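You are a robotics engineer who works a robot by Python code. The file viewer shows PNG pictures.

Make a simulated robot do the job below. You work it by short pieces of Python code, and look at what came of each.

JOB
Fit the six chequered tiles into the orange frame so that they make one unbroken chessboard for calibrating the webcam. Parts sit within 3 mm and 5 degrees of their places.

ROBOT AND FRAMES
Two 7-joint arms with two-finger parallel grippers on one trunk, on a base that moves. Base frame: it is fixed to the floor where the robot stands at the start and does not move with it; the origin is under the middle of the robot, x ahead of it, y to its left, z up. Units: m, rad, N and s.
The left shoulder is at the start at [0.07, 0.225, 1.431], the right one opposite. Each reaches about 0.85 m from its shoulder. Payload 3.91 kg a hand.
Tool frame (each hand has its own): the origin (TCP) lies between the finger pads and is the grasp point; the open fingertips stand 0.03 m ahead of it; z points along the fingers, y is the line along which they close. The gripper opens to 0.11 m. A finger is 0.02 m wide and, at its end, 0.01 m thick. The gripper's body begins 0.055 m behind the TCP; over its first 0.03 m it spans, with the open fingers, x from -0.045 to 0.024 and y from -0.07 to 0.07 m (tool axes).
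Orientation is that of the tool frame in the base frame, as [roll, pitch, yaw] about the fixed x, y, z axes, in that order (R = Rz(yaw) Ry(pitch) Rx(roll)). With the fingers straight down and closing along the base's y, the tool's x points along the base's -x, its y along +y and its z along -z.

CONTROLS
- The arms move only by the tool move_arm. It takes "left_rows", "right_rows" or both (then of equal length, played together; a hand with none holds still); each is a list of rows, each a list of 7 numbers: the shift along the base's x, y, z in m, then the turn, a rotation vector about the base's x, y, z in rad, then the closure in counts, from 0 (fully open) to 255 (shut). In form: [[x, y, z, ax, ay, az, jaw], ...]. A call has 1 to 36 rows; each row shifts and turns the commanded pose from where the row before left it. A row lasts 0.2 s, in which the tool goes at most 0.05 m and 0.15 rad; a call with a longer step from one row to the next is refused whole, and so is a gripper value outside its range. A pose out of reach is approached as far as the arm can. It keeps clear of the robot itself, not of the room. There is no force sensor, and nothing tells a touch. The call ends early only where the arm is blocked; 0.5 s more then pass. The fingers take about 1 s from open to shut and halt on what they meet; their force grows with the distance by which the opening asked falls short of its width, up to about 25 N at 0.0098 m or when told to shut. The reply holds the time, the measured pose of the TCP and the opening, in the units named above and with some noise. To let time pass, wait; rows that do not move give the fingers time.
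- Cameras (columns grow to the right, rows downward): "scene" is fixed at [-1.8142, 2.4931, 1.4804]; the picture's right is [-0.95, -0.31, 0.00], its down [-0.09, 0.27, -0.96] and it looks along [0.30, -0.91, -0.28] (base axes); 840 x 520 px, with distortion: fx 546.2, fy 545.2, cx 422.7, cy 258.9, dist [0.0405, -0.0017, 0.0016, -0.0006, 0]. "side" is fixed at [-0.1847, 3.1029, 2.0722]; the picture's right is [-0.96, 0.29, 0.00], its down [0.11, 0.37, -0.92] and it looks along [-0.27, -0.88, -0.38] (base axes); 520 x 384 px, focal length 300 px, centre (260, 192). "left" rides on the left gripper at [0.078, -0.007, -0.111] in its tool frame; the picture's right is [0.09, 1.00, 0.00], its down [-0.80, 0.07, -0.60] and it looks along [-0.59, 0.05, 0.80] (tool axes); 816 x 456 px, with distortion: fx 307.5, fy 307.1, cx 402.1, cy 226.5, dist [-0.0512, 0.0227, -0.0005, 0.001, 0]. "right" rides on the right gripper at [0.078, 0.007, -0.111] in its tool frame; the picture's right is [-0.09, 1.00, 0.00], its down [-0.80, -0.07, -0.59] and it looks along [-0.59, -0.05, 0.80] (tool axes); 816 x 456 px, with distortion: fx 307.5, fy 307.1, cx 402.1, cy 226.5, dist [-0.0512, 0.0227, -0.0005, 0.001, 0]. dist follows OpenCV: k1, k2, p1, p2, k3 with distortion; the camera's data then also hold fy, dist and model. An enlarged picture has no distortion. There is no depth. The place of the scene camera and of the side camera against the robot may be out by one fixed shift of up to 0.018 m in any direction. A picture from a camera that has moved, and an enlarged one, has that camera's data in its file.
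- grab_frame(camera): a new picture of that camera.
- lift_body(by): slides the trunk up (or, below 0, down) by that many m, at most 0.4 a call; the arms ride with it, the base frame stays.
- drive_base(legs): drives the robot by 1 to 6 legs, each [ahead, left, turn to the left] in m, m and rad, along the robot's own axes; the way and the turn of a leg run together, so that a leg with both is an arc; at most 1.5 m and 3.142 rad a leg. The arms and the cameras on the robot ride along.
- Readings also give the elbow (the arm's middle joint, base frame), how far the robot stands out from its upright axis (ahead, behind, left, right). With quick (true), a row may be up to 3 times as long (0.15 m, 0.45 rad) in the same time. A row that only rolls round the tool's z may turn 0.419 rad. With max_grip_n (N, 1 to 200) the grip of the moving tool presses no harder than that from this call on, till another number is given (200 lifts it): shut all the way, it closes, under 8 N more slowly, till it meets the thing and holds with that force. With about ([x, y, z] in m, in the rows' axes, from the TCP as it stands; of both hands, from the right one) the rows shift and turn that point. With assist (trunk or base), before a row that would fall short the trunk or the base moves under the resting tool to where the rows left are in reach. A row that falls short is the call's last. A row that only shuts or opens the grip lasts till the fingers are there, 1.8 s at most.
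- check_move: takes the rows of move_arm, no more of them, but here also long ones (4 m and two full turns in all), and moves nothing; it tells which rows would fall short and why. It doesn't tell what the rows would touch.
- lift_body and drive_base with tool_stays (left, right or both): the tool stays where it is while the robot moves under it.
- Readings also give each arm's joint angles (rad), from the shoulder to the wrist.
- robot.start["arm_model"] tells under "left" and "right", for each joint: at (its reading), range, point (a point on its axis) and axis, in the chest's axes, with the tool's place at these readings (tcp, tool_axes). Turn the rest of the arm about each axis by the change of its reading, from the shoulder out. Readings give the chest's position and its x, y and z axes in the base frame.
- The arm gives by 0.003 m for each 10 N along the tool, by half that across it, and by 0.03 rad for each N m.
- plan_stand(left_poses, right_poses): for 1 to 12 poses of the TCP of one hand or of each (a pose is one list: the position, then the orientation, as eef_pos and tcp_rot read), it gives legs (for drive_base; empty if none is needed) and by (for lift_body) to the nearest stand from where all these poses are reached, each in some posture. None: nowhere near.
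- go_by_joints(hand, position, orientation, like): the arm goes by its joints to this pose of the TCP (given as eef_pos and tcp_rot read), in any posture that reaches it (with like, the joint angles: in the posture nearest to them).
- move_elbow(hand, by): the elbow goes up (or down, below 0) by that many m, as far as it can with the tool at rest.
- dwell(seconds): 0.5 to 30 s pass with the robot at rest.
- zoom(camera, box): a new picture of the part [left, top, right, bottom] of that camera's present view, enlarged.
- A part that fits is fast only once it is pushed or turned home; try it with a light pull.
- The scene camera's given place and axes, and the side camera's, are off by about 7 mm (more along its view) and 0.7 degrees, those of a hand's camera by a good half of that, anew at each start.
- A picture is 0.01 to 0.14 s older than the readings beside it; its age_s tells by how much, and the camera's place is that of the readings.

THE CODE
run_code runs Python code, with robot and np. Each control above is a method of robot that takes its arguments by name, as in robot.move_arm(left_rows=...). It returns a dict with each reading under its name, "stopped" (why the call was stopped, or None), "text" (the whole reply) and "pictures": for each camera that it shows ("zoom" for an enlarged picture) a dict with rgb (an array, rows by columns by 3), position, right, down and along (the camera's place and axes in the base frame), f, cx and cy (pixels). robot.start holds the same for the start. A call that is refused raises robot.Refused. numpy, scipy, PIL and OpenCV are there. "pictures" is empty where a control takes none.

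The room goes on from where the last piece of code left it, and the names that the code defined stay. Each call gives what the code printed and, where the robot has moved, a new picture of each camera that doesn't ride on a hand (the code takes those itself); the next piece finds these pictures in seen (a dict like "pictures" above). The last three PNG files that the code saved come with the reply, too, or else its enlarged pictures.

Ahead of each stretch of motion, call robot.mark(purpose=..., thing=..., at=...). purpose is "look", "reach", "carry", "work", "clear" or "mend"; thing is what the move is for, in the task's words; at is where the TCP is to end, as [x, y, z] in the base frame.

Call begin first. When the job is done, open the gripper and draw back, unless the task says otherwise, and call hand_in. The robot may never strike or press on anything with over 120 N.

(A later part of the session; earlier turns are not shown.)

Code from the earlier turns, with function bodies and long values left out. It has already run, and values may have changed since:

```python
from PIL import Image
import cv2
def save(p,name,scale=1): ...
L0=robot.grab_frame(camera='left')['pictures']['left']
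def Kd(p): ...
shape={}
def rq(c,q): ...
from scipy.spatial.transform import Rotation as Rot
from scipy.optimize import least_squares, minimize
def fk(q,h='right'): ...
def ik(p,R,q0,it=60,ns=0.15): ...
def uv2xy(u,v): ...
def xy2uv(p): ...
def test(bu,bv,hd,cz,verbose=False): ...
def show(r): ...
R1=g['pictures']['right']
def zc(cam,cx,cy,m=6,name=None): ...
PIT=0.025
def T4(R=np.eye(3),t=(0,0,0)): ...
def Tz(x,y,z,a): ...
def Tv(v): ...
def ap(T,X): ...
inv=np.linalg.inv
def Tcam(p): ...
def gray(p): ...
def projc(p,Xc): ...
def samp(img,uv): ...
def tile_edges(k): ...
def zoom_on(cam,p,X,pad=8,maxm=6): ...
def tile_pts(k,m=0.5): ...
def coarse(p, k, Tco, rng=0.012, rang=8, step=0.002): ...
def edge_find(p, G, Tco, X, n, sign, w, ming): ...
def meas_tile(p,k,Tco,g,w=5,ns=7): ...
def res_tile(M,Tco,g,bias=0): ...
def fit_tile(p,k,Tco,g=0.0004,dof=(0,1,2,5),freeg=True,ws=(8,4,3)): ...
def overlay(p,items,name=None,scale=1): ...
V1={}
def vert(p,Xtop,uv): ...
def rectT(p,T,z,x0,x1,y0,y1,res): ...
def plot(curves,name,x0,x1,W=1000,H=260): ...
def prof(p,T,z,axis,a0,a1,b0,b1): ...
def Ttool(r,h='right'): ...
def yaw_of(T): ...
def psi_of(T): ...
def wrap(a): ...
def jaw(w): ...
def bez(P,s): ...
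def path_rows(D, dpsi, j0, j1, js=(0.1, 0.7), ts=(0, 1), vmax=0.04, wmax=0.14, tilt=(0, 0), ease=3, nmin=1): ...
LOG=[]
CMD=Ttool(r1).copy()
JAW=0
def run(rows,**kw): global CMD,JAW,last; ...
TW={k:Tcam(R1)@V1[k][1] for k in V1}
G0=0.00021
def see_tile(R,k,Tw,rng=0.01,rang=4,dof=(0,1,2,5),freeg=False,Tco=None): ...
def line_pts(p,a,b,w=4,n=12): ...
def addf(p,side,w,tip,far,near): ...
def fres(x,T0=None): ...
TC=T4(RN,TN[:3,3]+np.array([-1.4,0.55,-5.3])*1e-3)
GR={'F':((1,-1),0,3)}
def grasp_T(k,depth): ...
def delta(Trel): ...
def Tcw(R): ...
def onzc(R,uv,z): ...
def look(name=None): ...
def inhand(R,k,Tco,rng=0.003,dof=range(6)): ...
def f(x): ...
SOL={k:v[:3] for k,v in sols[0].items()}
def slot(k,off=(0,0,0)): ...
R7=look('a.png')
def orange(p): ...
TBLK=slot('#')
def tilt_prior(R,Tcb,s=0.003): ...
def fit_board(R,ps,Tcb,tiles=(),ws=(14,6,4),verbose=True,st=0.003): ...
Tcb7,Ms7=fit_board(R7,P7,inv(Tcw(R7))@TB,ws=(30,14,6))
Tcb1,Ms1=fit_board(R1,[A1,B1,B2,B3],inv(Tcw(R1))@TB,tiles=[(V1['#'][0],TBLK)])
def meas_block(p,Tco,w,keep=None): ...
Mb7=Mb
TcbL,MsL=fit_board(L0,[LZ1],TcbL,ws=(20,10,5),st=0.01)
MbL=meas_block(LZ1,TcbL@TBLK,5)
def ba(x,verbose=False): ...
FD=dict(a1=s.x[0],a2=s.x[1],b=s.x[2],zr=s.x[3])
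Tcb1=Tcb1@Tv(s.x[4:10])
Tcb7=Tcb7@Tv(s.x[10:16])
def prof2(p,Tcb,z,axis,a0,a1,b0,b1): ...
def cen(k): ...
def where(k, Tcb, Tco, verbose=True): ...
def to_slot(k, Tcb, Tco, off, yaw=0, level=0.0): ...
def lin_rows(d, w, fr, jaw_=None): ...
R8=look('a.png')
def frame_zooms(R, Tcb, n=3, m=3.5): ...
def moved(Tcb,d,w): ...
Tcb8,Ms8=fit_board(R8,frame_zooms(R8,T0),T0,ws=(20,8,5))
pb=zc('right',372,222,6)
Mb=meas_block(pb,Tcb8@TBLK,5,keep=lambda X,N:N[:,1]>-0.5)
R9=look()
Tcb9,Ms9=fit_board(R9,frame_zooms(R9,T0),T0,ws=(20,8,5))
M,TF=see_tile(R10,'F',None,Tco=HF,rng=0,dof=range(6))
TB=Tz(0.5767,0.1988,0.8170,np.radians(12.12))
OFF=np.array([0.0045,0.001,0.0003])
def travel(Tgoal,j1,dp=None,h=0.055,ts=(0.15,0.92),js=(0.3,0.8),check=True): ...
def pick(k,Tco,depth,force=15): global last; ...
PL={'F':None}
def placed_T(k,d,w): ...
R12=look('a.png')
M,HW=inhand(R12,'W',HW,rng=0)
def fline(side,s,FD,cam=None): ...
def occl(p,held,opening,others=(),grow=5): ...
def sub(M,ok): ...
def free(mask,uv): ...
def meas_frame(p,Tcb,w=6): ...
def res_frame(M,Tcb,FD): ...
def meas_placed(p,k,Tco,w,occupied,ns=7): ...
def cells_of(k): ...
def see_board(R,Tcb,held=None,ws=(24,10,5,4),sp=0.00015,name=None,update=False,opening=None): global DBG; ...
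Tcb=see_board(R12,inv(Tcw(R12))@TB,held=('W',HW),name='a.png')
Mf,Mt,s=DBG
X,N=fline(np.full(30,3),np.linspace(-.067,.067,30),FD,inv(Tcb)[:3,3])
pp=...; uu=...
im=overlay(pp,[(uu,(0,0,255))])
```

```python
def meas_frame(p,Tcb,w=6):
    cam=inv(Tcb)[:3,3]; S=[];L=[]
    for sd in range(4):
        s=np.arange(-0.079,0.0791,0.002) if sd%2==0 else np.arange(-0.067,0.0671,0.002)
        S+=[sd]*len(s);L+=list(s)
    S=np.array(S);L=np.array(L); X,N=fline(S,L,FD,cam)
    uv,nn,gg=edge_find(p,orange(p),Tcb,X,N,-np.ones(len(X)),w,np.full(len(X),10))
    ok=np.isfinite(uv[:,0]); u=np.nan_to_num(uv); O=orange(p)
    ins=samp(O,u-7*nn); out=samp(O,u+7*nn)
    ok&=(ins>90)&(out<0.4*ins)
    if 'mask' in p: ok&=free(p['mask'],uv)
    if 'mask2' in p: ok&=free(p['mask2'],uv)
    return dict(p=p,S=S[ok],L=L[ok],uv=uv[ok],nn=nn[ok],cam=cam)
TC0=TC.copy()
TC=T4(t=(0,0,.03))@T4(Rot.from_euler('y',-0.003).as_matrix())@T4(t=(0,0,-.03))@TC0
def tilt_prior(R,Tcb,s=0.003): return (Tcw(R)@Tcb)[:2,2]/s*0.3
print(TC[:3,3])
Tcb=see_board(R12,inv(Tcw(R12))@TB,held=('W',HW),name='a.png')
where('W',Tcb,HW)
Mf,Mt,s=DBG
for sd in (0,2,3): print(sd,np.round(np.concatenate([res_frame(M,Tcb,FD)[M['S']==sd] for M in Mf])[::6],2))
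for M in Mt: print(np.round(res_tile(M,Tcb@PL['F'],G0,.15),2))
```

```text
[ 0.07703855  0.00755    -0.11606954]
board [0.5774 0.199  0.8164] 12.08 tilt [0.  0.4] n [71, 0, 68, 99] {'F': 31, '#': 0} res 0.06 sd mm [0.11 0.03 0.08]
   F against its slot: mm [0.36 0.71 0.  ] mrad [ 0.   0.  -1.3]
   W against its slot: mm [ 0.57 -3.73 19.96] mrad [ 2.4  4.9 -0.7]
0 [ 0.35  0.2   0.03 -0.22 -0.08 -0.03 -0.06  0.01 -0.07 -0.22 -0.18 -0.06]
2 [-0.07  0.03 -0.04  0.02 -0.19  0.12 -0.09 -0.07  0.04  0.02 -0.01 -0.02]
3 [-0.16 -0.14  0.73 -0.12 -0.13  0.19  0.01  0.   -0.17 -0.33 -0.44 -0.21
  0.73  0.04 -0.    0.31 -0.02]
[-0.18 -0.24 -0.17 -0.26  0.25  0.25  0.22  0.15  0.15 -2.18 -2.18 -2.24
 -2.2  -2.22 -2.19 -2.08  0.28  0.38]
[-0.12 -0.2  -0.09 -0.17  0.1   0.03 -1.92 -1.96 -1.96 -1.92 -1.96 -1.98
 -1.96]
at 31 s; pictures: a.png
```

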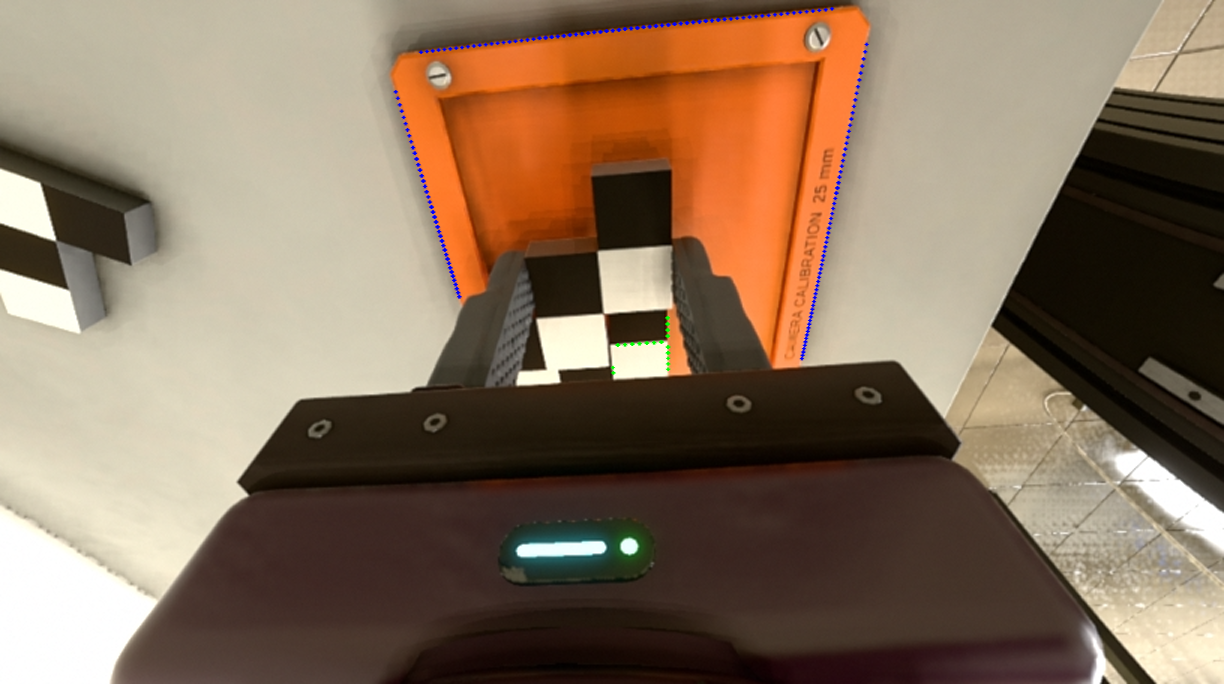

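```python
Mb8=sub(Mb,Mb['N'][:,0]>-0.5) if 'N' in Mb else None
print(len(Mb8['X']),Mb8['p'] is pb)
Mf12,Mt12,_=DBG; Tcb12=Tcb
VIEWS=[dict(R=R1,T=Tcb1,Mf=Ms1,Mt=[V1['#'][0]],w=1),dict(R=R7,T=Tcb7,Mf=Ms7,Mt=[Mb7],w=1),dict(R=R8,T=Tcb8,Mf=Ms8,Mt=[Mb8],w=1),
       dict(R=R9,T=Tcb9,Mf=Ms9,Mt=[],w=1,F=TF),dict(R=R12,T=Tcb12,Mf=Mf12,Mt=Mt12,w=1),dict(R=L0,T=TcbL,Mf=MsL,Mt=[MbL],w=.5,left=True)]
def ba(x,verbose=False):
    F=dict(a1=x[0],a2=x[0],b=x[1],zr=x[2]); bias=x[3]*1e3; out=[[bias/1.0]]
    PF=placed_T('F',x[4:6],[0,0,x[6]]); PP={'#':TBLK,'F':PF}
    for i,V in enumerate(VIEWS):
        T=V['T']@Tv(x[8+6*i:14+6*i]); R=V['R']
        for M in V['Mf']:
            r=res_frame(M,T,F)-bias
            if 'cam' in M and len(r): r=r-(M['S']==3)*x[7]*1e3
            out.append(0.5*V['w']*r)
        out+=[V['w']*res_tile(M,T@PP[M['k']],G0,0.15) for M in V['Mt']]
        if 'F' in V:
            E=inv(T@PF)@V['F']; out+=[(ap(E,cen('F'))[0]-cen('F'))/0.00003,Rot.from_matrix(E[:3,:3]).as_rotvec()/[.003,.003,.0004]]
        if 'left' in V: out.append((Tcam(R)@T)[:2,2]/0.01)
        else: out+=[3*tilt_prior(R,T,0.002),[((Tcw(R)@T)[2,3]-0.817)/0.0012]]
        if verbose: Tw=Tcw(R)@T;print(np.round(Tw[:3,3],4),np.degrees(yaw_of(Tw)).round(2),np.round(Tw[:2,2]*1000,1))
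    out.append([x[7]/0.003])
    return np.concatenate(out)
s=least_squares(ba,np.r_[0.0766,FD['b'],FD['zr'],0,0.0003,0.0002,0,0,np.zeros(36)],loss='soft_l1',f_scale=.5,x_scale=1e-3)
ba(s.x,True);print(np.round(s.x[:8]*1000,2),np.median(abs(s.fun)),np.round(np.sqrt(np.diag(inv(s.jac.T@s.jac)))[:8]*1000,2))
sBA=s
```

```text
22 True
[0.577  0.1983 0.8168] 12.07 [ 0.3 -0.4]
[0.5769 0.1986 0.8169] 12.14 [ 2.7 -0.6]
[0.5762 0.199  0.8166] 12.04 [ 2.1 -1. ]
[0.577  0.1987 0.8167] 12.19 [1.4 0.5]
[0.5772 0.1992 0.8168] 12.08 [0.5 0.2]
[0.5768 0.197  0.8243] 11.62 [-3.9  0.1]
[76.53 89.09 -9.89 -0.52  0.56  0.13 -1.    1.93] 0.034523703499662384 [0.15 0.18 0.2  0.68 0.08 0.13 0.99 1.76]
at 31 s; pictures: none, as the robot has not moved
```

```python
FD=dict(a1=sBA.x[0],a2=sBA.x[0],b=sBA.x[1],zr=sBA.x[2]); PL['F']=placed_T('F',[0.00047,0.00015],[0,0,-0.001])
TB=Tz(0.5769,0.1988,0.8168,np.radians(12.10))
def res_frame(M,Tcb,FD):
    if len(M['S'])==0: return np.zeros(0)
    X,N=fline(M['S'],M['L'],FD,M.get('cam')); u=projc(M['p'],ap(Tcb,X))
    r=((M['uv']-u)*M['nn']).sum(1)+0.5
    if 'dark' not in M: M['dark']=samp(gray(M['p']),M['uv']+7*M['nn'])<45
    out=X[:,2]<-0.015
    return np.where(M['dark']|out,0.12*(r-1.9*M['dark']),r)
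Tcb=see_board(R12,inv(Tcw(R12))@TB,held=('W',HW))
where('W',Tcb,HW)
def step(k,H,off,fr,level=0.0,yaw=0,name='a.png',jaw_=None):
    global Tcb,Rn
    d,w=to_slot(k,Tcb,H,off,level=level,yaw=yaw); print('move',np.round(d*1000,2),np.round(w*1000,1))
    assert np.abs(d[:2]).max()<0.008 and np.abs(w).max()<0.05
    run(lin_rows(d,w,fr,jaw_))
    Rn=look(); M,H=inhand(Rn,k,H,rng=0)
    Tcb=see_board(Rn,moved(Tcb,d,w),held=(k,H),ws=(14,8,5,4),name=name)
    where(k,Tcb,H)
    return H
HW=step('W',HW,(0.0015,-0.0018,0.0072),[(0.8,0.2),(0.2,0.4),(0,0.3),(0,0.1)])
```

```text
board [0.5772 0.1993 0.8168] 12.09 tilt [0.9 0.9] n [71, 0, 68, 99] {'F': 31, '#': 0} res 0.03 sd mm [0.14 0.13 0.09]
   F against its slot: mm [0.53 0.17 0.  ] mrad [ 0.   0.  -0.2]
   W against its slot: mm [ 0.68 -4.01 19.57] mrad [ 2.7  3.9 -0.9]
move [  0.37   2.38 -12.36] [-0.  -0.   0.9]
{'time': 32.1, 'stopped': None, 'right_eef_pos': [0.593, 0.1882, 0.8478], 'right_tcp_rot': [3.141, -0.003, -1.359], 'right_opening': 0.0488, 'right_joint angles': [-0.25, 0.347, -0.613, 1.724, -0.471, -1.29, -0.436], 'right_elbow': [0.3954, -0.0865, 1.1477], 'chest position': [0.3194, 0.2223, 1.43], 'robot x, y, heading': [0.3124, 0.2194, 0.206]}
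meas-cmd mm [-5.02  0.07 -0.58] mrad [-3.5  4.1 -1.7] pics []
W [0.5876 0.1622 0.8189] 102.03 tilt [6.7 0. ] g 0.21 bias 0.21 84 0.091
   tool in tile: off mm [-0.52  0.42] depth 5.66 rot mrad [-6.2  6.8  0.3]
board [0.5766 0.1996 0.8166] 12.13 tilt [ 1.2 -0.1] n [74, 0, 66, 77] {'F': 24, '#': 0} res 0.04 sd mm [0.15 0.15 0.08]
   F against its slot: mm [0.53 0.22 0.  ] mrad [ 0.   0.  -1.5]
   W against its slot: mm [ 2.39 -0.04  7.56] mrad [ 4.   5.4 -1.8]
at 32 s; pictures: scene, side, a.png
```

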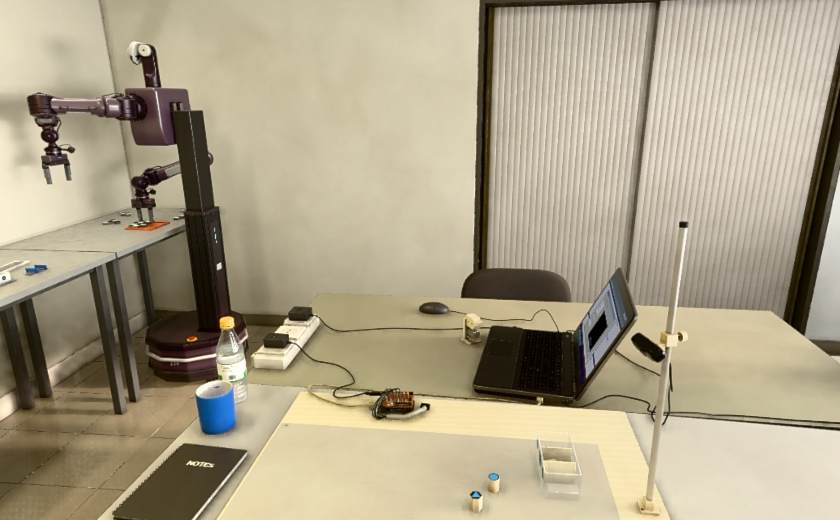

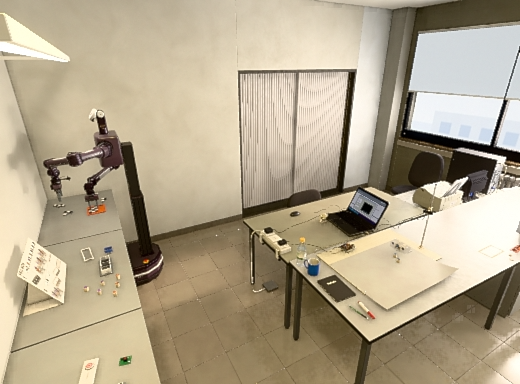

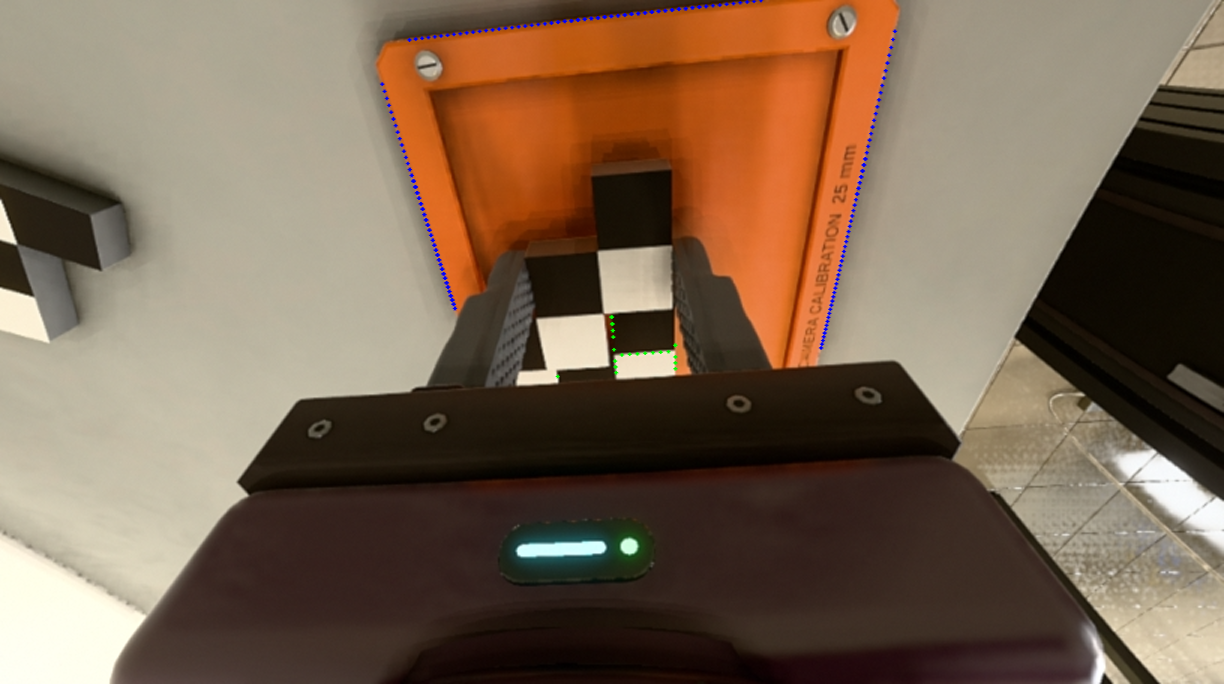

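```python
def vis_err(i,Tcb_):
    C,r=LOG[i]; T=TB@inv(Tcb_)@inv(TC); Rb=TB[:3,:3]
    dq=np.array(r['right_joint angles'])-np.array(LOG[i-1][1]['right_joint angles'])
    print(i,'err (board axes) mm',np.round(Rb.T@(T[:3,3]-C[:3,3])*1000,2),'mrad',np.round(Rb.T@Rot.from_matrix(T[:3,:3]@C[:3,:3].T).as_rotvec()*1000,1),'step',np.round(Rb.T@(C[:3,3]-LOG[i-1][0][:3,3])*1000,1),'dq',np.round(dq*1000))
print([(i,r['time']) for i,(C,r) in enumerate(LOG)])
TT=[V['T']@Tv(sBA.x[8+6*i:14+6*i]) for i,V in enumerate(VIEWS)]
for i,T in((5,TT[1]),(6,TT[2]),(7,TT[3]),(12,TT[4]),(13,Tcb)): vis_err(i,T)
q=np.array(last['right_joint angles']); x,Rx,pts,axs=fk(q)
print('mm per mrad\n',np.round(np.cross(axs,x-pts),2))
```

```text
[(0, 7.4), (1, 8.7), (2, 10.3), (3, 11.4), (4, 12.8), (5, 17.3), (6, 18.5), (7, 19.2), (8, 20.4), (9, 24.7), (10, 25.7), (11, 26.9), (12, 31.1), (13, 32.1)]
5 err (board axes) mm [-3.06 -0.96  0.68] mrad [-0.8  4.5 -1.1] step [-142.9  446.7   25.6] dq [ -363.   151. -1363.   621.  -588.   -70.  -531.]
6 err (board axes) mm [-4.17 -0.46 -0.59] mrad [ 3.7  2.4 -2.5] step [  0.3   1.4 -20.3] dq [ 45.  15. -68. -75.  48.  70.  14.]
7 err (board axes) mm [-3.88 -0.38 -0.07] mrad [ 1.9  5.  -3.4] step [ 2.7  1.2 -0.7] dq [  6.  -8.   5. -10.  -3.  -5.  -4.]
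12 err (board axes) mm [-4.62 -1.93 -0.04] mrad [-4.2  3.7 -1.8] step [-84.8 158.   25.2] dq [ -10.  416. -663.  180. -672.   -5. -793.]
13 err (board axes) mm [-3.82 -0.29  0.33] mrad [-2.4  3.3 -3.8] step [  0.9   2.3 -12.4] dq [ 31.   1. -37. -51.  26.  31.   4.]
mm per mrad
 [[ 0.58 -0.    0.19]
 [-0.03 -0.52 -0.13]
 [ 0.32 -0.31  0.03]
 [ 0.2   0.22  0.33]
 [ 0.12 -0.05  0.  ]
 [ 0.08  0.17 -0.  ]
 [-0.    0.   -0.  ]]
at 32 s; pictures: none, as the robot has not moved
```

```python
HW=step('W',HW,(0.0005,0.0001,0.0050),[(0.8,0.3),(0.2,0.7)])
vis_err(len(LOG)-1,Tcb)
d_,w_=where('W',Tcb,HW,False)
if -0.0002<d_[0]<0.0011 and d_[1]<0.0008:
    HW=step('W',HW,(0.0005,0.0003,0.0002),[(0.6,0.5),(0.4,0.5)])
    vis_err(len(LOG)-1,Tcb)
save(zc('right',400,205,3.5),'b.png',1.5)
```

```text
move [-1.86 -0.27 -2.57] [ 0.  -0.   1.8]
{'time': 32.9, 'stopped': None, 'right_eef_pos': [0.5926, 0.1875, 0.8445], 'right_tcp_rot': [3.138, -0.002, -1.361], 'right_opening': 0.0488, 'right_joint angles': [-0.246, 0.353, -0.625, 1.716, -0.461, -1.279, -0.433], 'right_elbow': [0.4009, -0.0872, 1.1492], 'chest position': [0.3194, 0.2223, 1.43], 'robot x, y, heading': [0.3124, 0.2194, 0.206]}
meas-cmd mm [-3.56 -0.36 -1.31] mrad [-3.1  7.2 -5.5] pics []
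W [0.5859 0.1613 0.8159] 101.96 tilt [9.9 0.3] g 0.21 bias 0.22 86 0.098
   tool in tile: off mm [-0.5   0.45] depth 5.75 rot mrad [-7.3  6.2  0. ]
board [0.5763 0.1988 0.817 ] 12.09 tilt [ 1.8 -0.5] n [75, 0, 64, 72] {'F': 16, '#': 0} res 0.04 sd mm [0.18 0.17 0.07]
   F against its slot: mm [0.54 0.29 0.  ] mrad [ 0.   0.  -1.5]
   W against its slot: mm [1.01 0.24 4.12] mrad [ 3.9  8.1 -2.4]
14 err (board axes) mm [-3.3  -0.1  -0.61] mrad [-1.9  5.  -6.5] step [-1.9  0.1 -2.6] dq [  4.   6. -12.  -8.  10.  11.   3.]
move [-0.47 -0.06 -3.92] [-0.  -0.   2.4]
{'time': 33.8, 'stopped': None, 'right_eef_pos': [0.5918, 0.1876, 0.8409], 'right_tcp_rot': [3.14, -0.004, -1.361], 'right_opening': 0.0488, 'right_joint angles': [-0.239, 0.36, -0.637, 1.703, -0.45, -1.265, -0.431], 'right_elbow': [0.3996, -0.0875, 1.1529], 'chest position': [0.3193, 0.2223, 1.4301], 'robot x, y, heading': [0.3124, 0.2194, 0.206]}
meas-cmd mm [-3.89 -0.21 -0.99] mrad [-4.7  4.9 -7.9] pics []
W [0.5856 0.1627 0.812 ] 102.13 tilt [ 8.3 -1.7] g 0.21 bias 0.13 85 0.104
   tool in tile: off mm [-0.5   0.44] depth 5.68 rot mrad [-5.9  7.9 -0.8]
board [0.5768 0.2005 0.8172] 12.24 tilt [ 2.4 -0.5] n [77, 0, 61, 71] {'F': 30, '#': 0} res 0.04 sd mm [0.18 0.16 0.07]
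   F against its slot: mm [0.52 0.29 0.  ] mrad [ 0.   0.  -1.5]
   W against its slot: mm [0.12 0.03 0.13] mrad [ 5.5  5.5 -1.9]
15 err (board axes) mm [-3.77 -0.41 -0.64] mrad [-2.   3.8 -9.2] step [-0.5  0.  -3.9] dq [  7.   7. -12. -13.  11.  14.   2.]
at 34 s; pictures: scene, side, a.png, b.png
```

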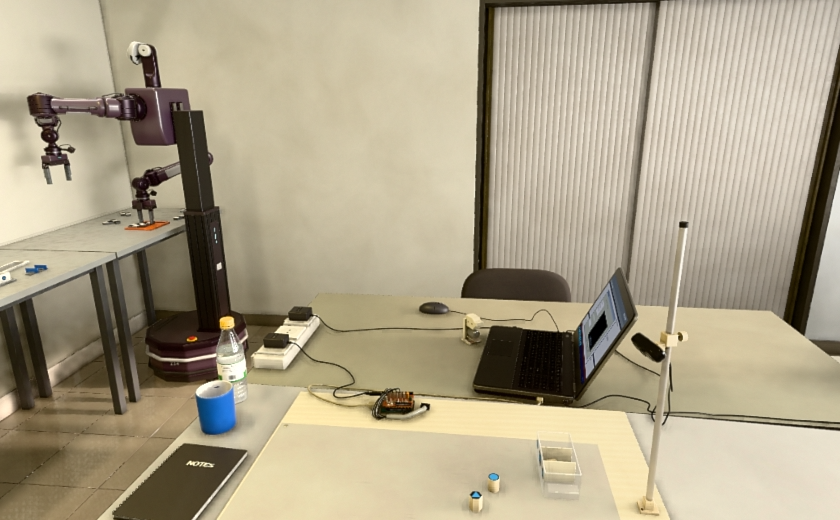

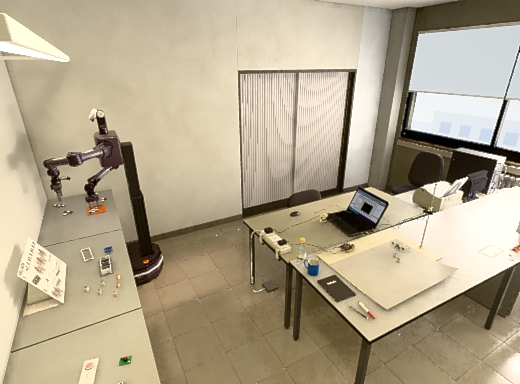

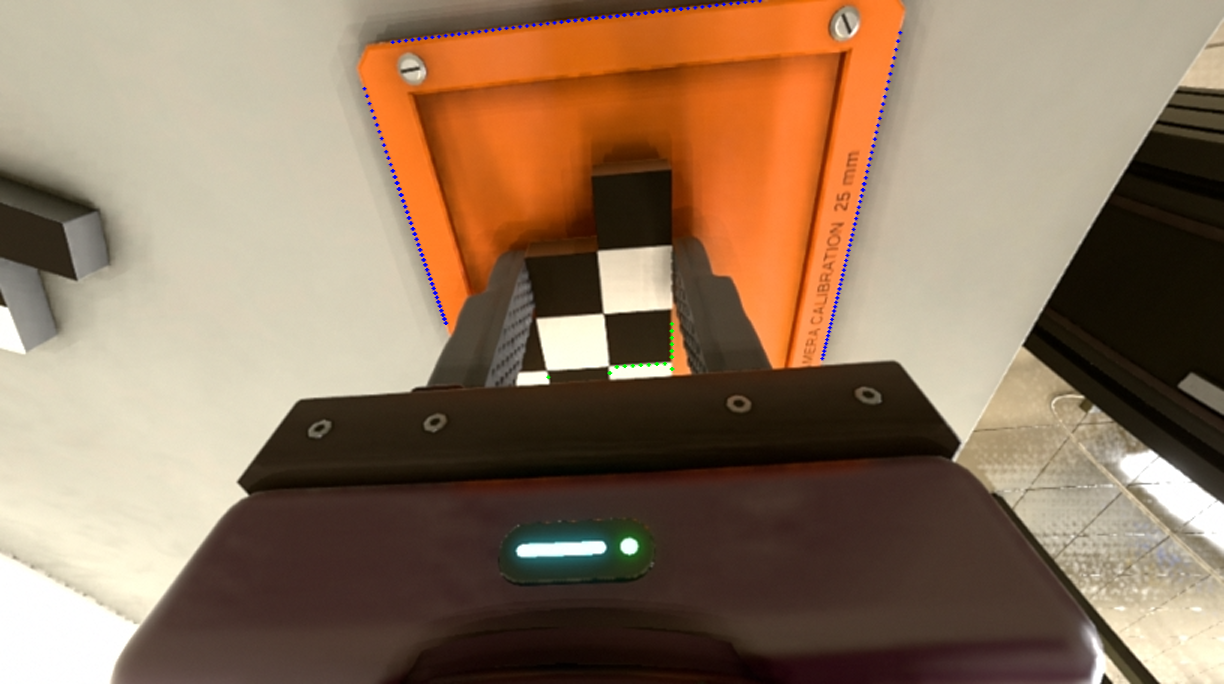

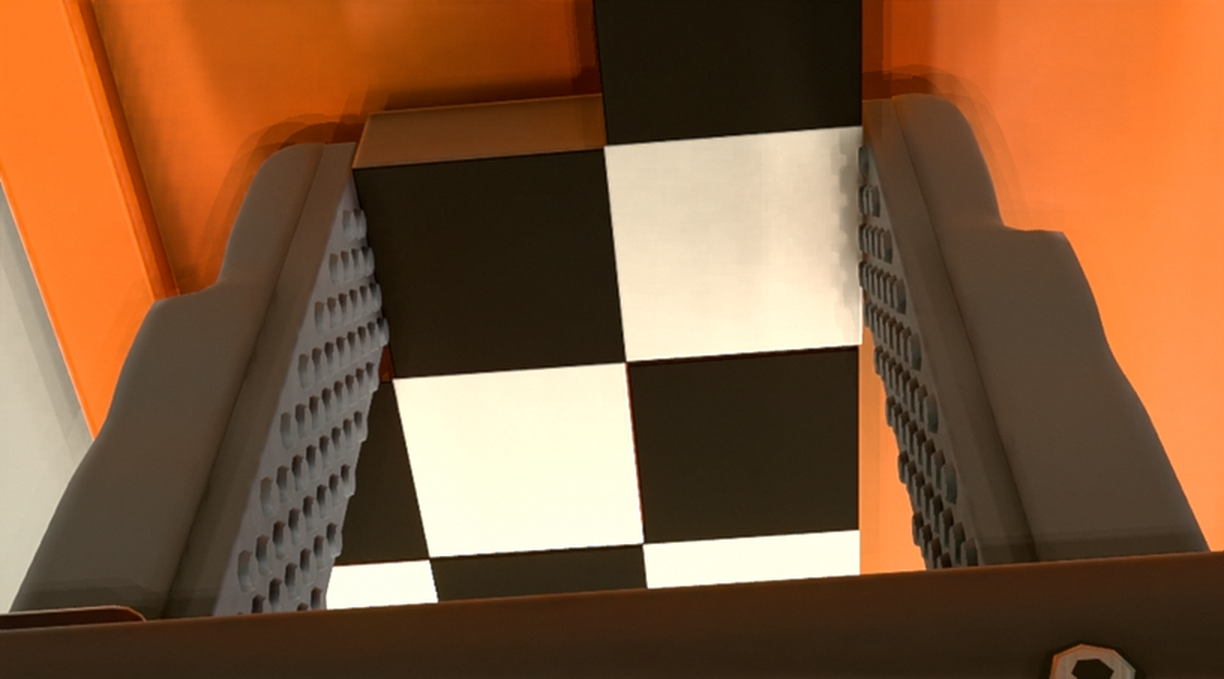

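```python
def release(k,H,width,nudge=None):
    global Tcb
    rows=[]
    if nudge is not None:
        n=TB[:3,:3]@np.array(nudge); rows=[[float(n[0]),float(n[1]),float(n[2]),0,0,0,JAW]]
    robot.mark(purpose='clear',thing=k+'-shaped chequered tile',at=[float(v) for v in CMD[:3,3]-OFF+[0,0,0.03]])
    run(rows+[[0,0,0,0,0,0,round(jaw(width))]])
    R=look(); M,T=see_tile(R,k,None,Tco=H,rng=0.002,rang=2,dof=range(6))
    d,w=where(k,Tcb,T,False); PL[k]=placed_T(k,d,w)
    Tcb=see_board(R,Tcb,ws=(14,8,5,4),sp=0.0006,update=True,name='b.png')
    where(k,Tcb,T)
    return where(k,Tcb,T,False)
dW,wW=release('W',HW,0.058,nudge=(0,0.0005,0))
GR['P']=((0.02,-0.5),0,2)
TW['P'][2,3]=0.813
Tg=TW['P']@grasp_T('P',0.007-0.028); print(Tg[:3,3],xy2uv(Tg[:3,3]))
OFF=np.array([0.0038,0.001,0.0])
rows=travel(Tg,jaw(0.064),h=0.05)
assert np.abs(dW).max()<0.001
robot.mark(purpose='reach',thing='P-shaped chequered tile',at=[float(v) for v in Tg[:3,3]-[0,0,0.028]])
r=run(rows); print(r['stands out'])
R=look('a.png')
M,Tco=inhand(R,'P',inv(TC)@inv(grasp_T('P',0.007-0.028)),rng=0.008)
```

```text
{'time': 34.7, 'stopped': None, 'right_eef_pos': [0.5917, 0.1874, 0.8409], 'right_tcp_rot': [3.14, -0.004, -1.352], 'right_opening': 0.0579, 'right_joint angles': [-0.239, 0.36, -0.637, 1.703, -0.454, -1.267, -0.435], 'right_elbow': [0.4006, -0.0894, 1.15], 'chest position': [0.3194, 0.2223, 1.43], 'robot x, y, heading': [0.3124, 0.2194, 0.206]}
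meas-cmd mm [-3.88 -0.9  -0.99] mrad [-4.7  4.9  1.1] pics []
W [0.5852 0.1616 0.8131] 102.53 tilt [ 4.1 -1.3] g 0.21 bias 0.1 96 0.109
board [0.576  0.1998 0.8184] 12.16 tilt [ 1.8 -0.6] n [87, 0, 63, 103] {'F': 38, '#': 0, 'W': 198} res 0.06 sd mm [0.12 0.14 0.05]
   F against its slot: mm [0.38 0.3  0.  ] mrad [ 0.   0.  -2.7]
   W against its slot: mm [ 0.16 -0.22  0.  ] mrad [0.  0.  6.1]
   W against its slot: mm [ 0.16 -0.24  0.03] mrad [4.1 2.1 6.5]
[ 0.69009433 -0.18613187  0.864     ] [ 0.63913176 -0.3199779 ]
14 -65.8 every row is in reach first rows [[0.0, -0.0, 16.0], [1.0, -4.0, 38.0], [4.0, -14.0, 47.0]] top 0.896
{'time': 38.1, 'stopped': None, 'right_eef_pos': [0.6904, -0.1865, 0.8643], 'right_tcp_rot': [3.14, 0.002, -2.506], 'right_opening': 0.0634, 'right_joint angles': [-0.154, 0.005, 0.89, 1.51, -0.698, -1.372, -0.623], 'right_elbow': [0.3993, -0.0081, 1.1313], 'chest position': [0.3191, 0.2213, 1.4298], 'robot x, y, heading': [0.3123, 0.2194, 0.206]}
meas-cmd mm [-3.49 -1.37  0.3 ] mrad [ 6.1  1.4 -4.4] pics []
[0.516, 0.265, 0.513, 0.537]
P [ 0.6833 -0.1782  0.807 ] 36.47 tilt [-3.7  5.3] g 0.21 bias 0.21 102 0.067
   tool in tile: off mm [-0.78 -1.41] depth -21.86 rot mrad [ 8.5  1.1 -1.1]
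at 38 s; pictures: scene, side, b.png, a.png
```

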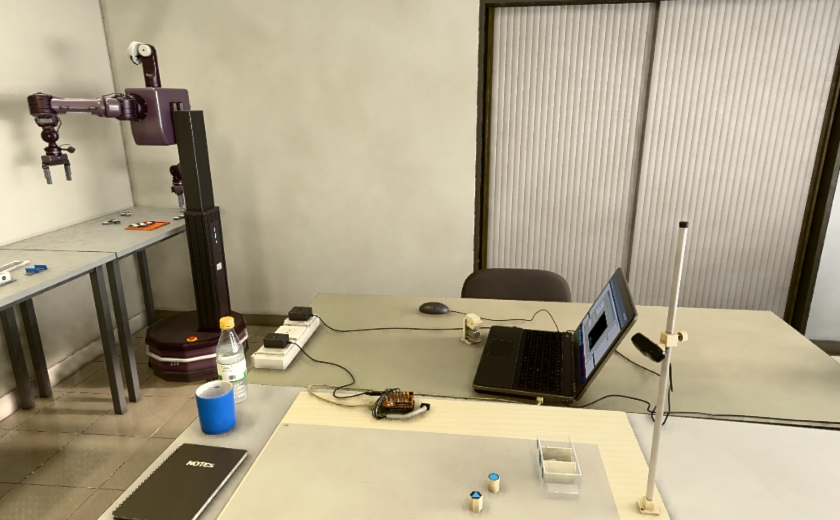

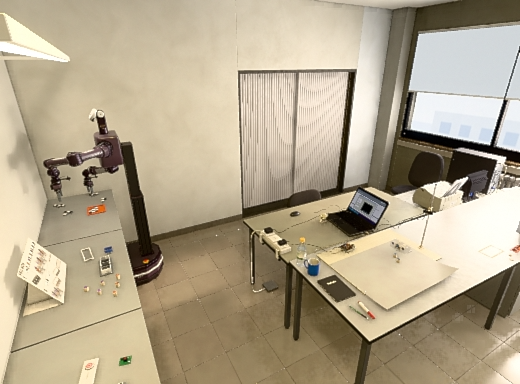

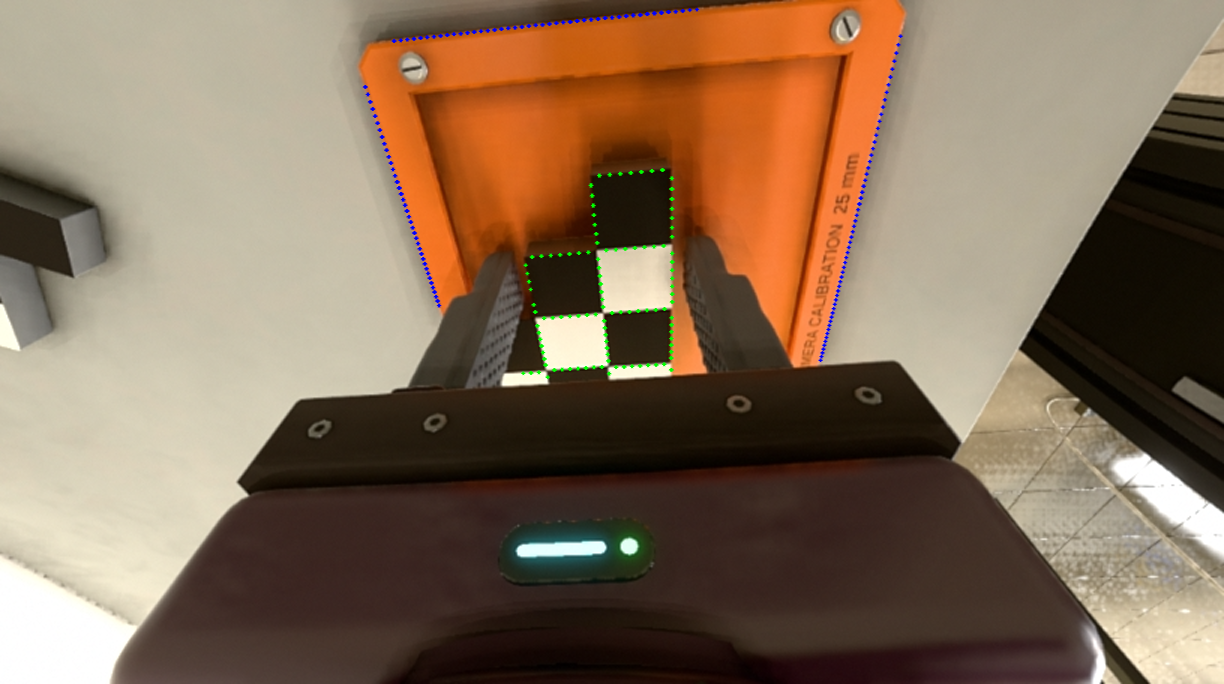

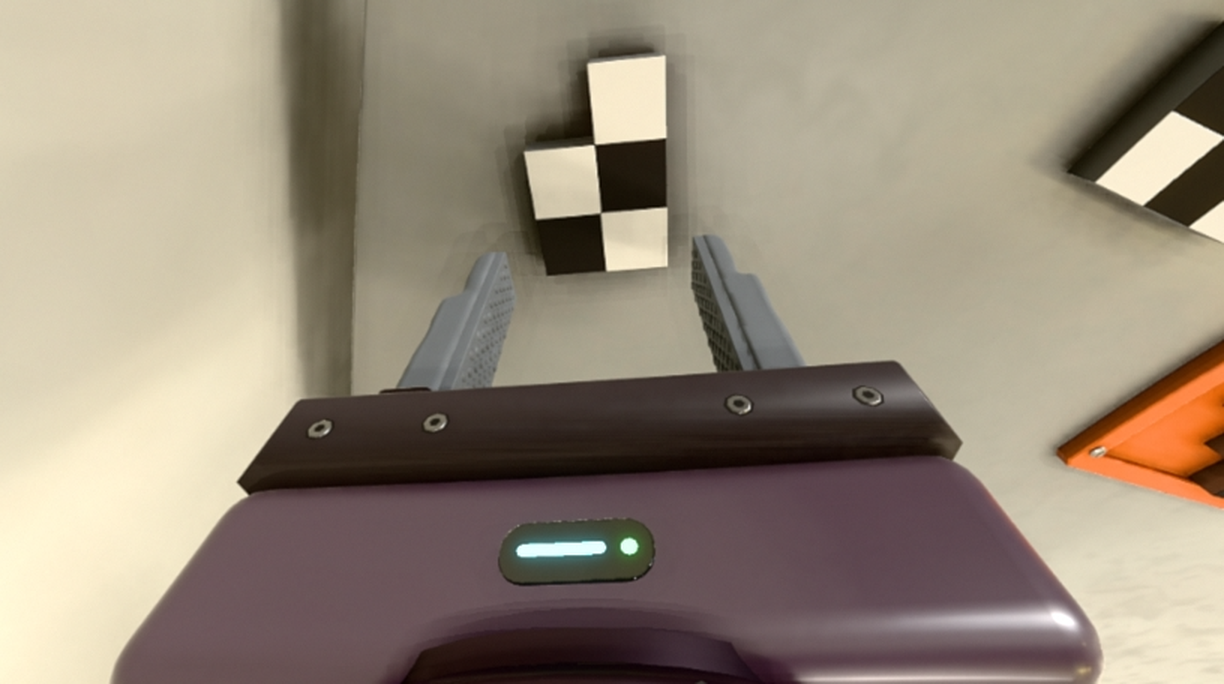

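```python
HP=pick('P',Tco,0.0075)
```

```text
[ 1.83975617e-02  1.30437705e+00 -2.93700464e+01] [-6.16413594 -5.90615984  1.09658197]
{'time': 39.4, 'stopped': None, 'right_eef_pos': [0.6906, -0.1867, 0.8339], 'right_tcp_rot': [-3.136, -0.002, -2.504], 'right_opening': 0.0634, 'right_joint angles': [-0.19, 0.061, 0.796, 1.417, -0.62, -1.264, -0.611], 'right_elbow': [0.3957, -0.0246, 1.136], 'chest position': [0.3192, 0.2209, 1.4298], 'robot x, y, heading': [0.3124, 0.2194, 0.206]}
meas-cmd mm [-3.31 -2.87 -0.73] mrad [ 4.1  6.3 -3.5] pics []
P [ 0.6801 -0.1769  0.8078] 36.48 tilt [-2.3  2.9] g 0.21 bias 0.22 94 0.083
   tool in tile: off mm [-0.57  0.51] depth 7.98 rot mrad [-1.3  5.4 -0.8]
{'time': 40.5, 'stopped': None, 'right_eef_pos': [0.6904, -0.184, 0.8353], 'right_tcp_rot': [-3.131, 0.0, -2.503], 'right_opening': 0.0488, 'right_joint angles': [-0.194, 0.059, 0.794, 1.422, -0.62, -1.258, -0.611], 'right_elbow': [0.3965, -0.0297, 1.1356], 'chest position': [0.319, 0.2212, 1.4299], 'robot x, y, heading': [0.3123, 0.2194, 0.206]}
meas-cmd mm [-3.51 -0.17  0.67] mrad [ 1.3  1.7 -2.5] pics []
P [ 0.6819 -0.1766  0.8075] 36.98 tilt [-0.7  6.5] g 0.21 bias 0.25 83 0.08
   tool in tile: off mm [0.06 0.38] depth 7.37 rot mrad [-3.8 -2.  -7.1]
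at 41 s; pictures: scene, side, a.png
```

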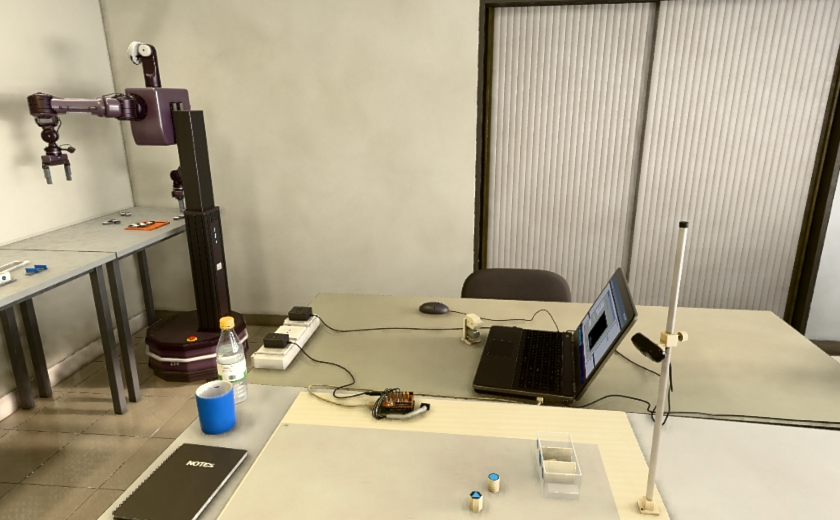

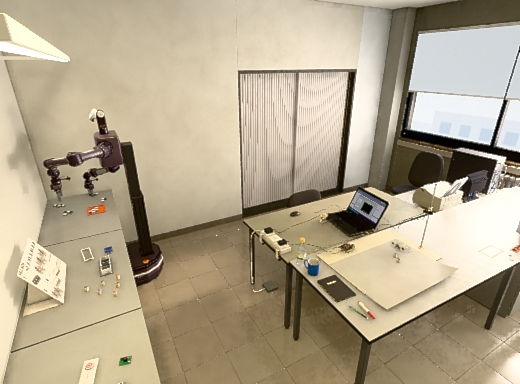

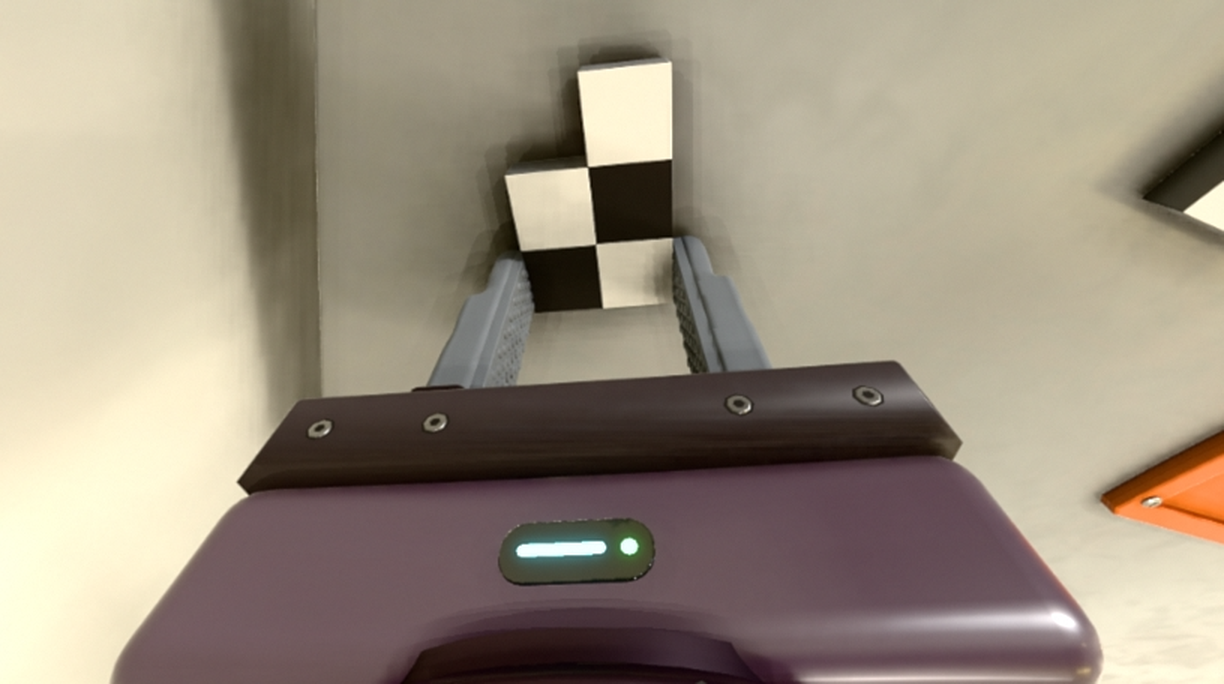

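```python
def carry(k,H,off,dp=None,h=0.05):
    global Tcb,Rn
    Tg=TB@slot(k,off)@inv(TC@H)
    rows=travel(Tg,255,h=h,dp=None if dp is None else dp+wrap(psi_of(Tg)-psi_of(CMD)-dp))
    robot.mark(purpose='carry',thing=k+'-shaped chequered tile',at=[float(v) for v in Tg[:3,3]-[0,0,off[2]]])
    run(rows)
    Rn=look(); M,H=inhand(Rn,k,H,rng=0.002)
    Tcb=see_board(Rn,inv(Tcw(Rn))@TB,held=(k,H),name='a.png')
    where(k,Tcb,H); vis_err(len(LOG)-1,Tcb)
    return H
HP=carry('P',HP,(0.0015,-0.0015,0.020))
```

```text
18 -115.0 every row is in reach first rows [[-0.0, 0.0, 15.0], [-1.0, 3.0, 36.0], [-1.0, 6.0, 42.0]] top 0.889
{'time': 45.0, 'stopped': None, 'right_eef_pos': [0.6294, 0.1431, 0.8609], 'right_tcp_rot': [-3.132, 0.002, 1.775], 'right_opening': 0.0487, 'right_joint angles': [-0.429, 0.033, -0.347, 1.766, 0.489, -1.33, 1.429], 'right_elbow': [0.3295, -0.0103, 1.1513], 'chest position': [0.3193, 0.2217, 1.4315], 'robot x, y, heading': [0.3123, 0.2194, 0.206]}
meas-cmd mm [-3.34 -1.83  1.47] mrad [-0.8 -3.3  0.1] pics []
P [0.6401 0.1467 0.8316] -77.85 tilt [ 6.8 -3.2] g 0.21 bias 0.18 91 0.06
   tool in tile: off mm [0.02 0.47] depth 7.43 rot mrad [-3.  -3.1 -6.2]
board [0.5757 0.1974 0.8162] 12.25 tilt [-2.7 -0.3] n [48, 0, 75, 29] {'F': 9, '#': 0, 'W': 180} res 0.07 sd mm [0.07 0.12 0.09]
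   F against its slot: mm [0.31 0.3  0.  ] mrad [ 0.   0.  -3.5]
   W against its slot: mm [ 0.07 -0.16  0.  ] mrad [0.  0.  5.9]
   P against its slot: mm [ 2.84 -2.08 20.64] mrad [ 1.8  8.7 -1.7]
20 err (board axes) mm [-2.34 -0.76  0.57] mrad [-0.8 -0.9 -0.7] step [  9.1 334.3  24.8] dq [ -235.   -26. -1141.   344.  1109.   -72.  2040.]
at 45 s; pictures: scene, side, a.png
```

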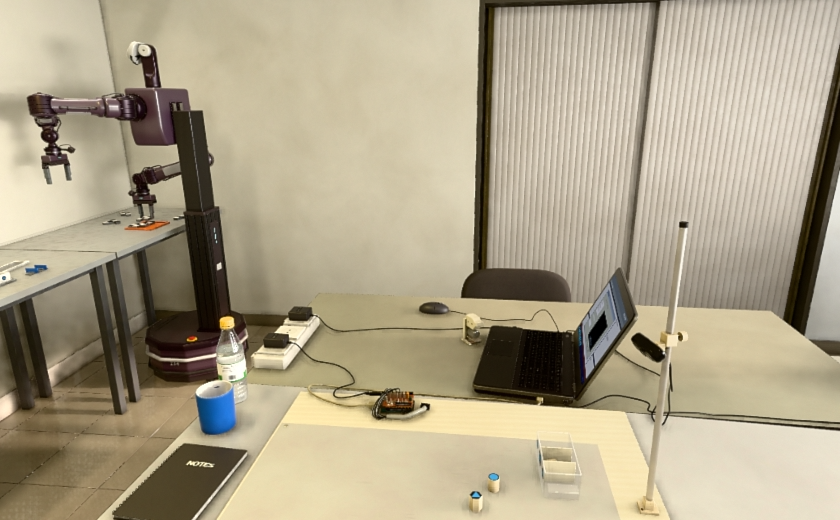

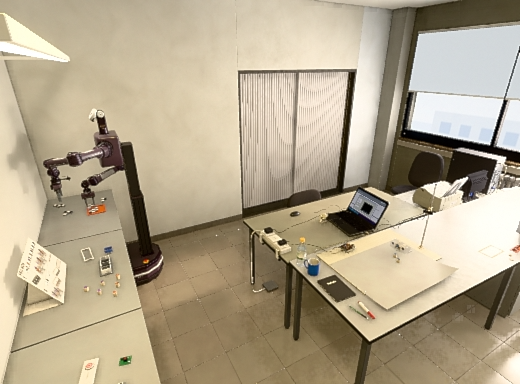

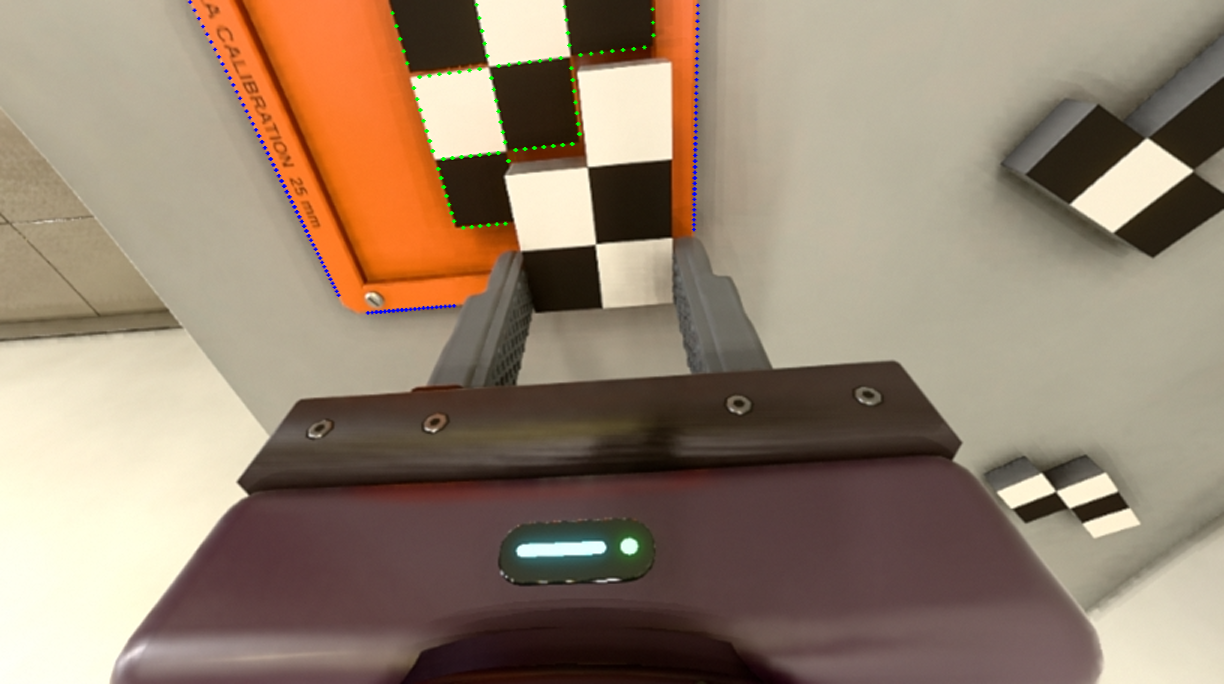

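```python
HP=step('P',HP,(0.0019,-0.0015,0.0072),[(0.8,0.2),(0.2,0.4),(0,0.3),(0,0.1)],level=0.8,yaw=0.001)
vis_err(len(LOG)-1,Tcb)
```

```text
move [ -1.16   0.38 -13.43] [ 0.1 -7.1  2.7]
{'time': 46.1, 'stopped': None, 'right_eef_pos': [0.6275, 0.1432, 0.8456], 'right_tcp_rot': [-3.132, 0.002, 1.777], 'right_opening': 0.0487, 'right_joint angles': [-0.428, 0.007, -0.326, 1.719, 0.468, -1.288, 1.424], 'right_elbow': [0.3226, -0.0015, 1.1512], 'chest position': [0.3193, 0.2218, 1.4315], 'robot x, y, heading': [0.3124, 0.2194, 0.206]}
meas-cmd mm [-4.09 -2.11 -0.4 ] mrad [-0.9  3.9 -0.5] pics []
P [0.6391 0.1486 0.8184] -77.95 tilt [ 8.2 -2.8] g 0.21 bias 0.16 93 0.074
   tool in tile: off mm [0.03 0.43] depth 7.45 rot mrad [-1.4 -3.4 -5.7]
board [0.5766 0.1982 0.817 ] 12.08 tilt [-3.4  0.1] n [42, 0, 88, 52] {'F': 8, '#': 0, 'W': 138} res 0.05 sd mm [0.07 0.11 0.07]
   F against its slot: mm [0.32 0.3  0.  ] mrad [ 0.   0.  -3.2]
   W against its slot: mm [0.1 0.  0. ] mrad [0.  0.  5.9]
   P against its slot: mm [ 1.28 -0.44  6.65] mrad [ 2.3 10.7 -0.5]
21 err (board axes) mm [-2.82  0.25 -0.02] mrad [ 0.8  6.4 -1.7] step [ -1.1   0.6 -13.4] dq [  1. -26.  21. -47. -21.  42.  -5.]
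at 46 s; pictures: scene, side, a.png
```

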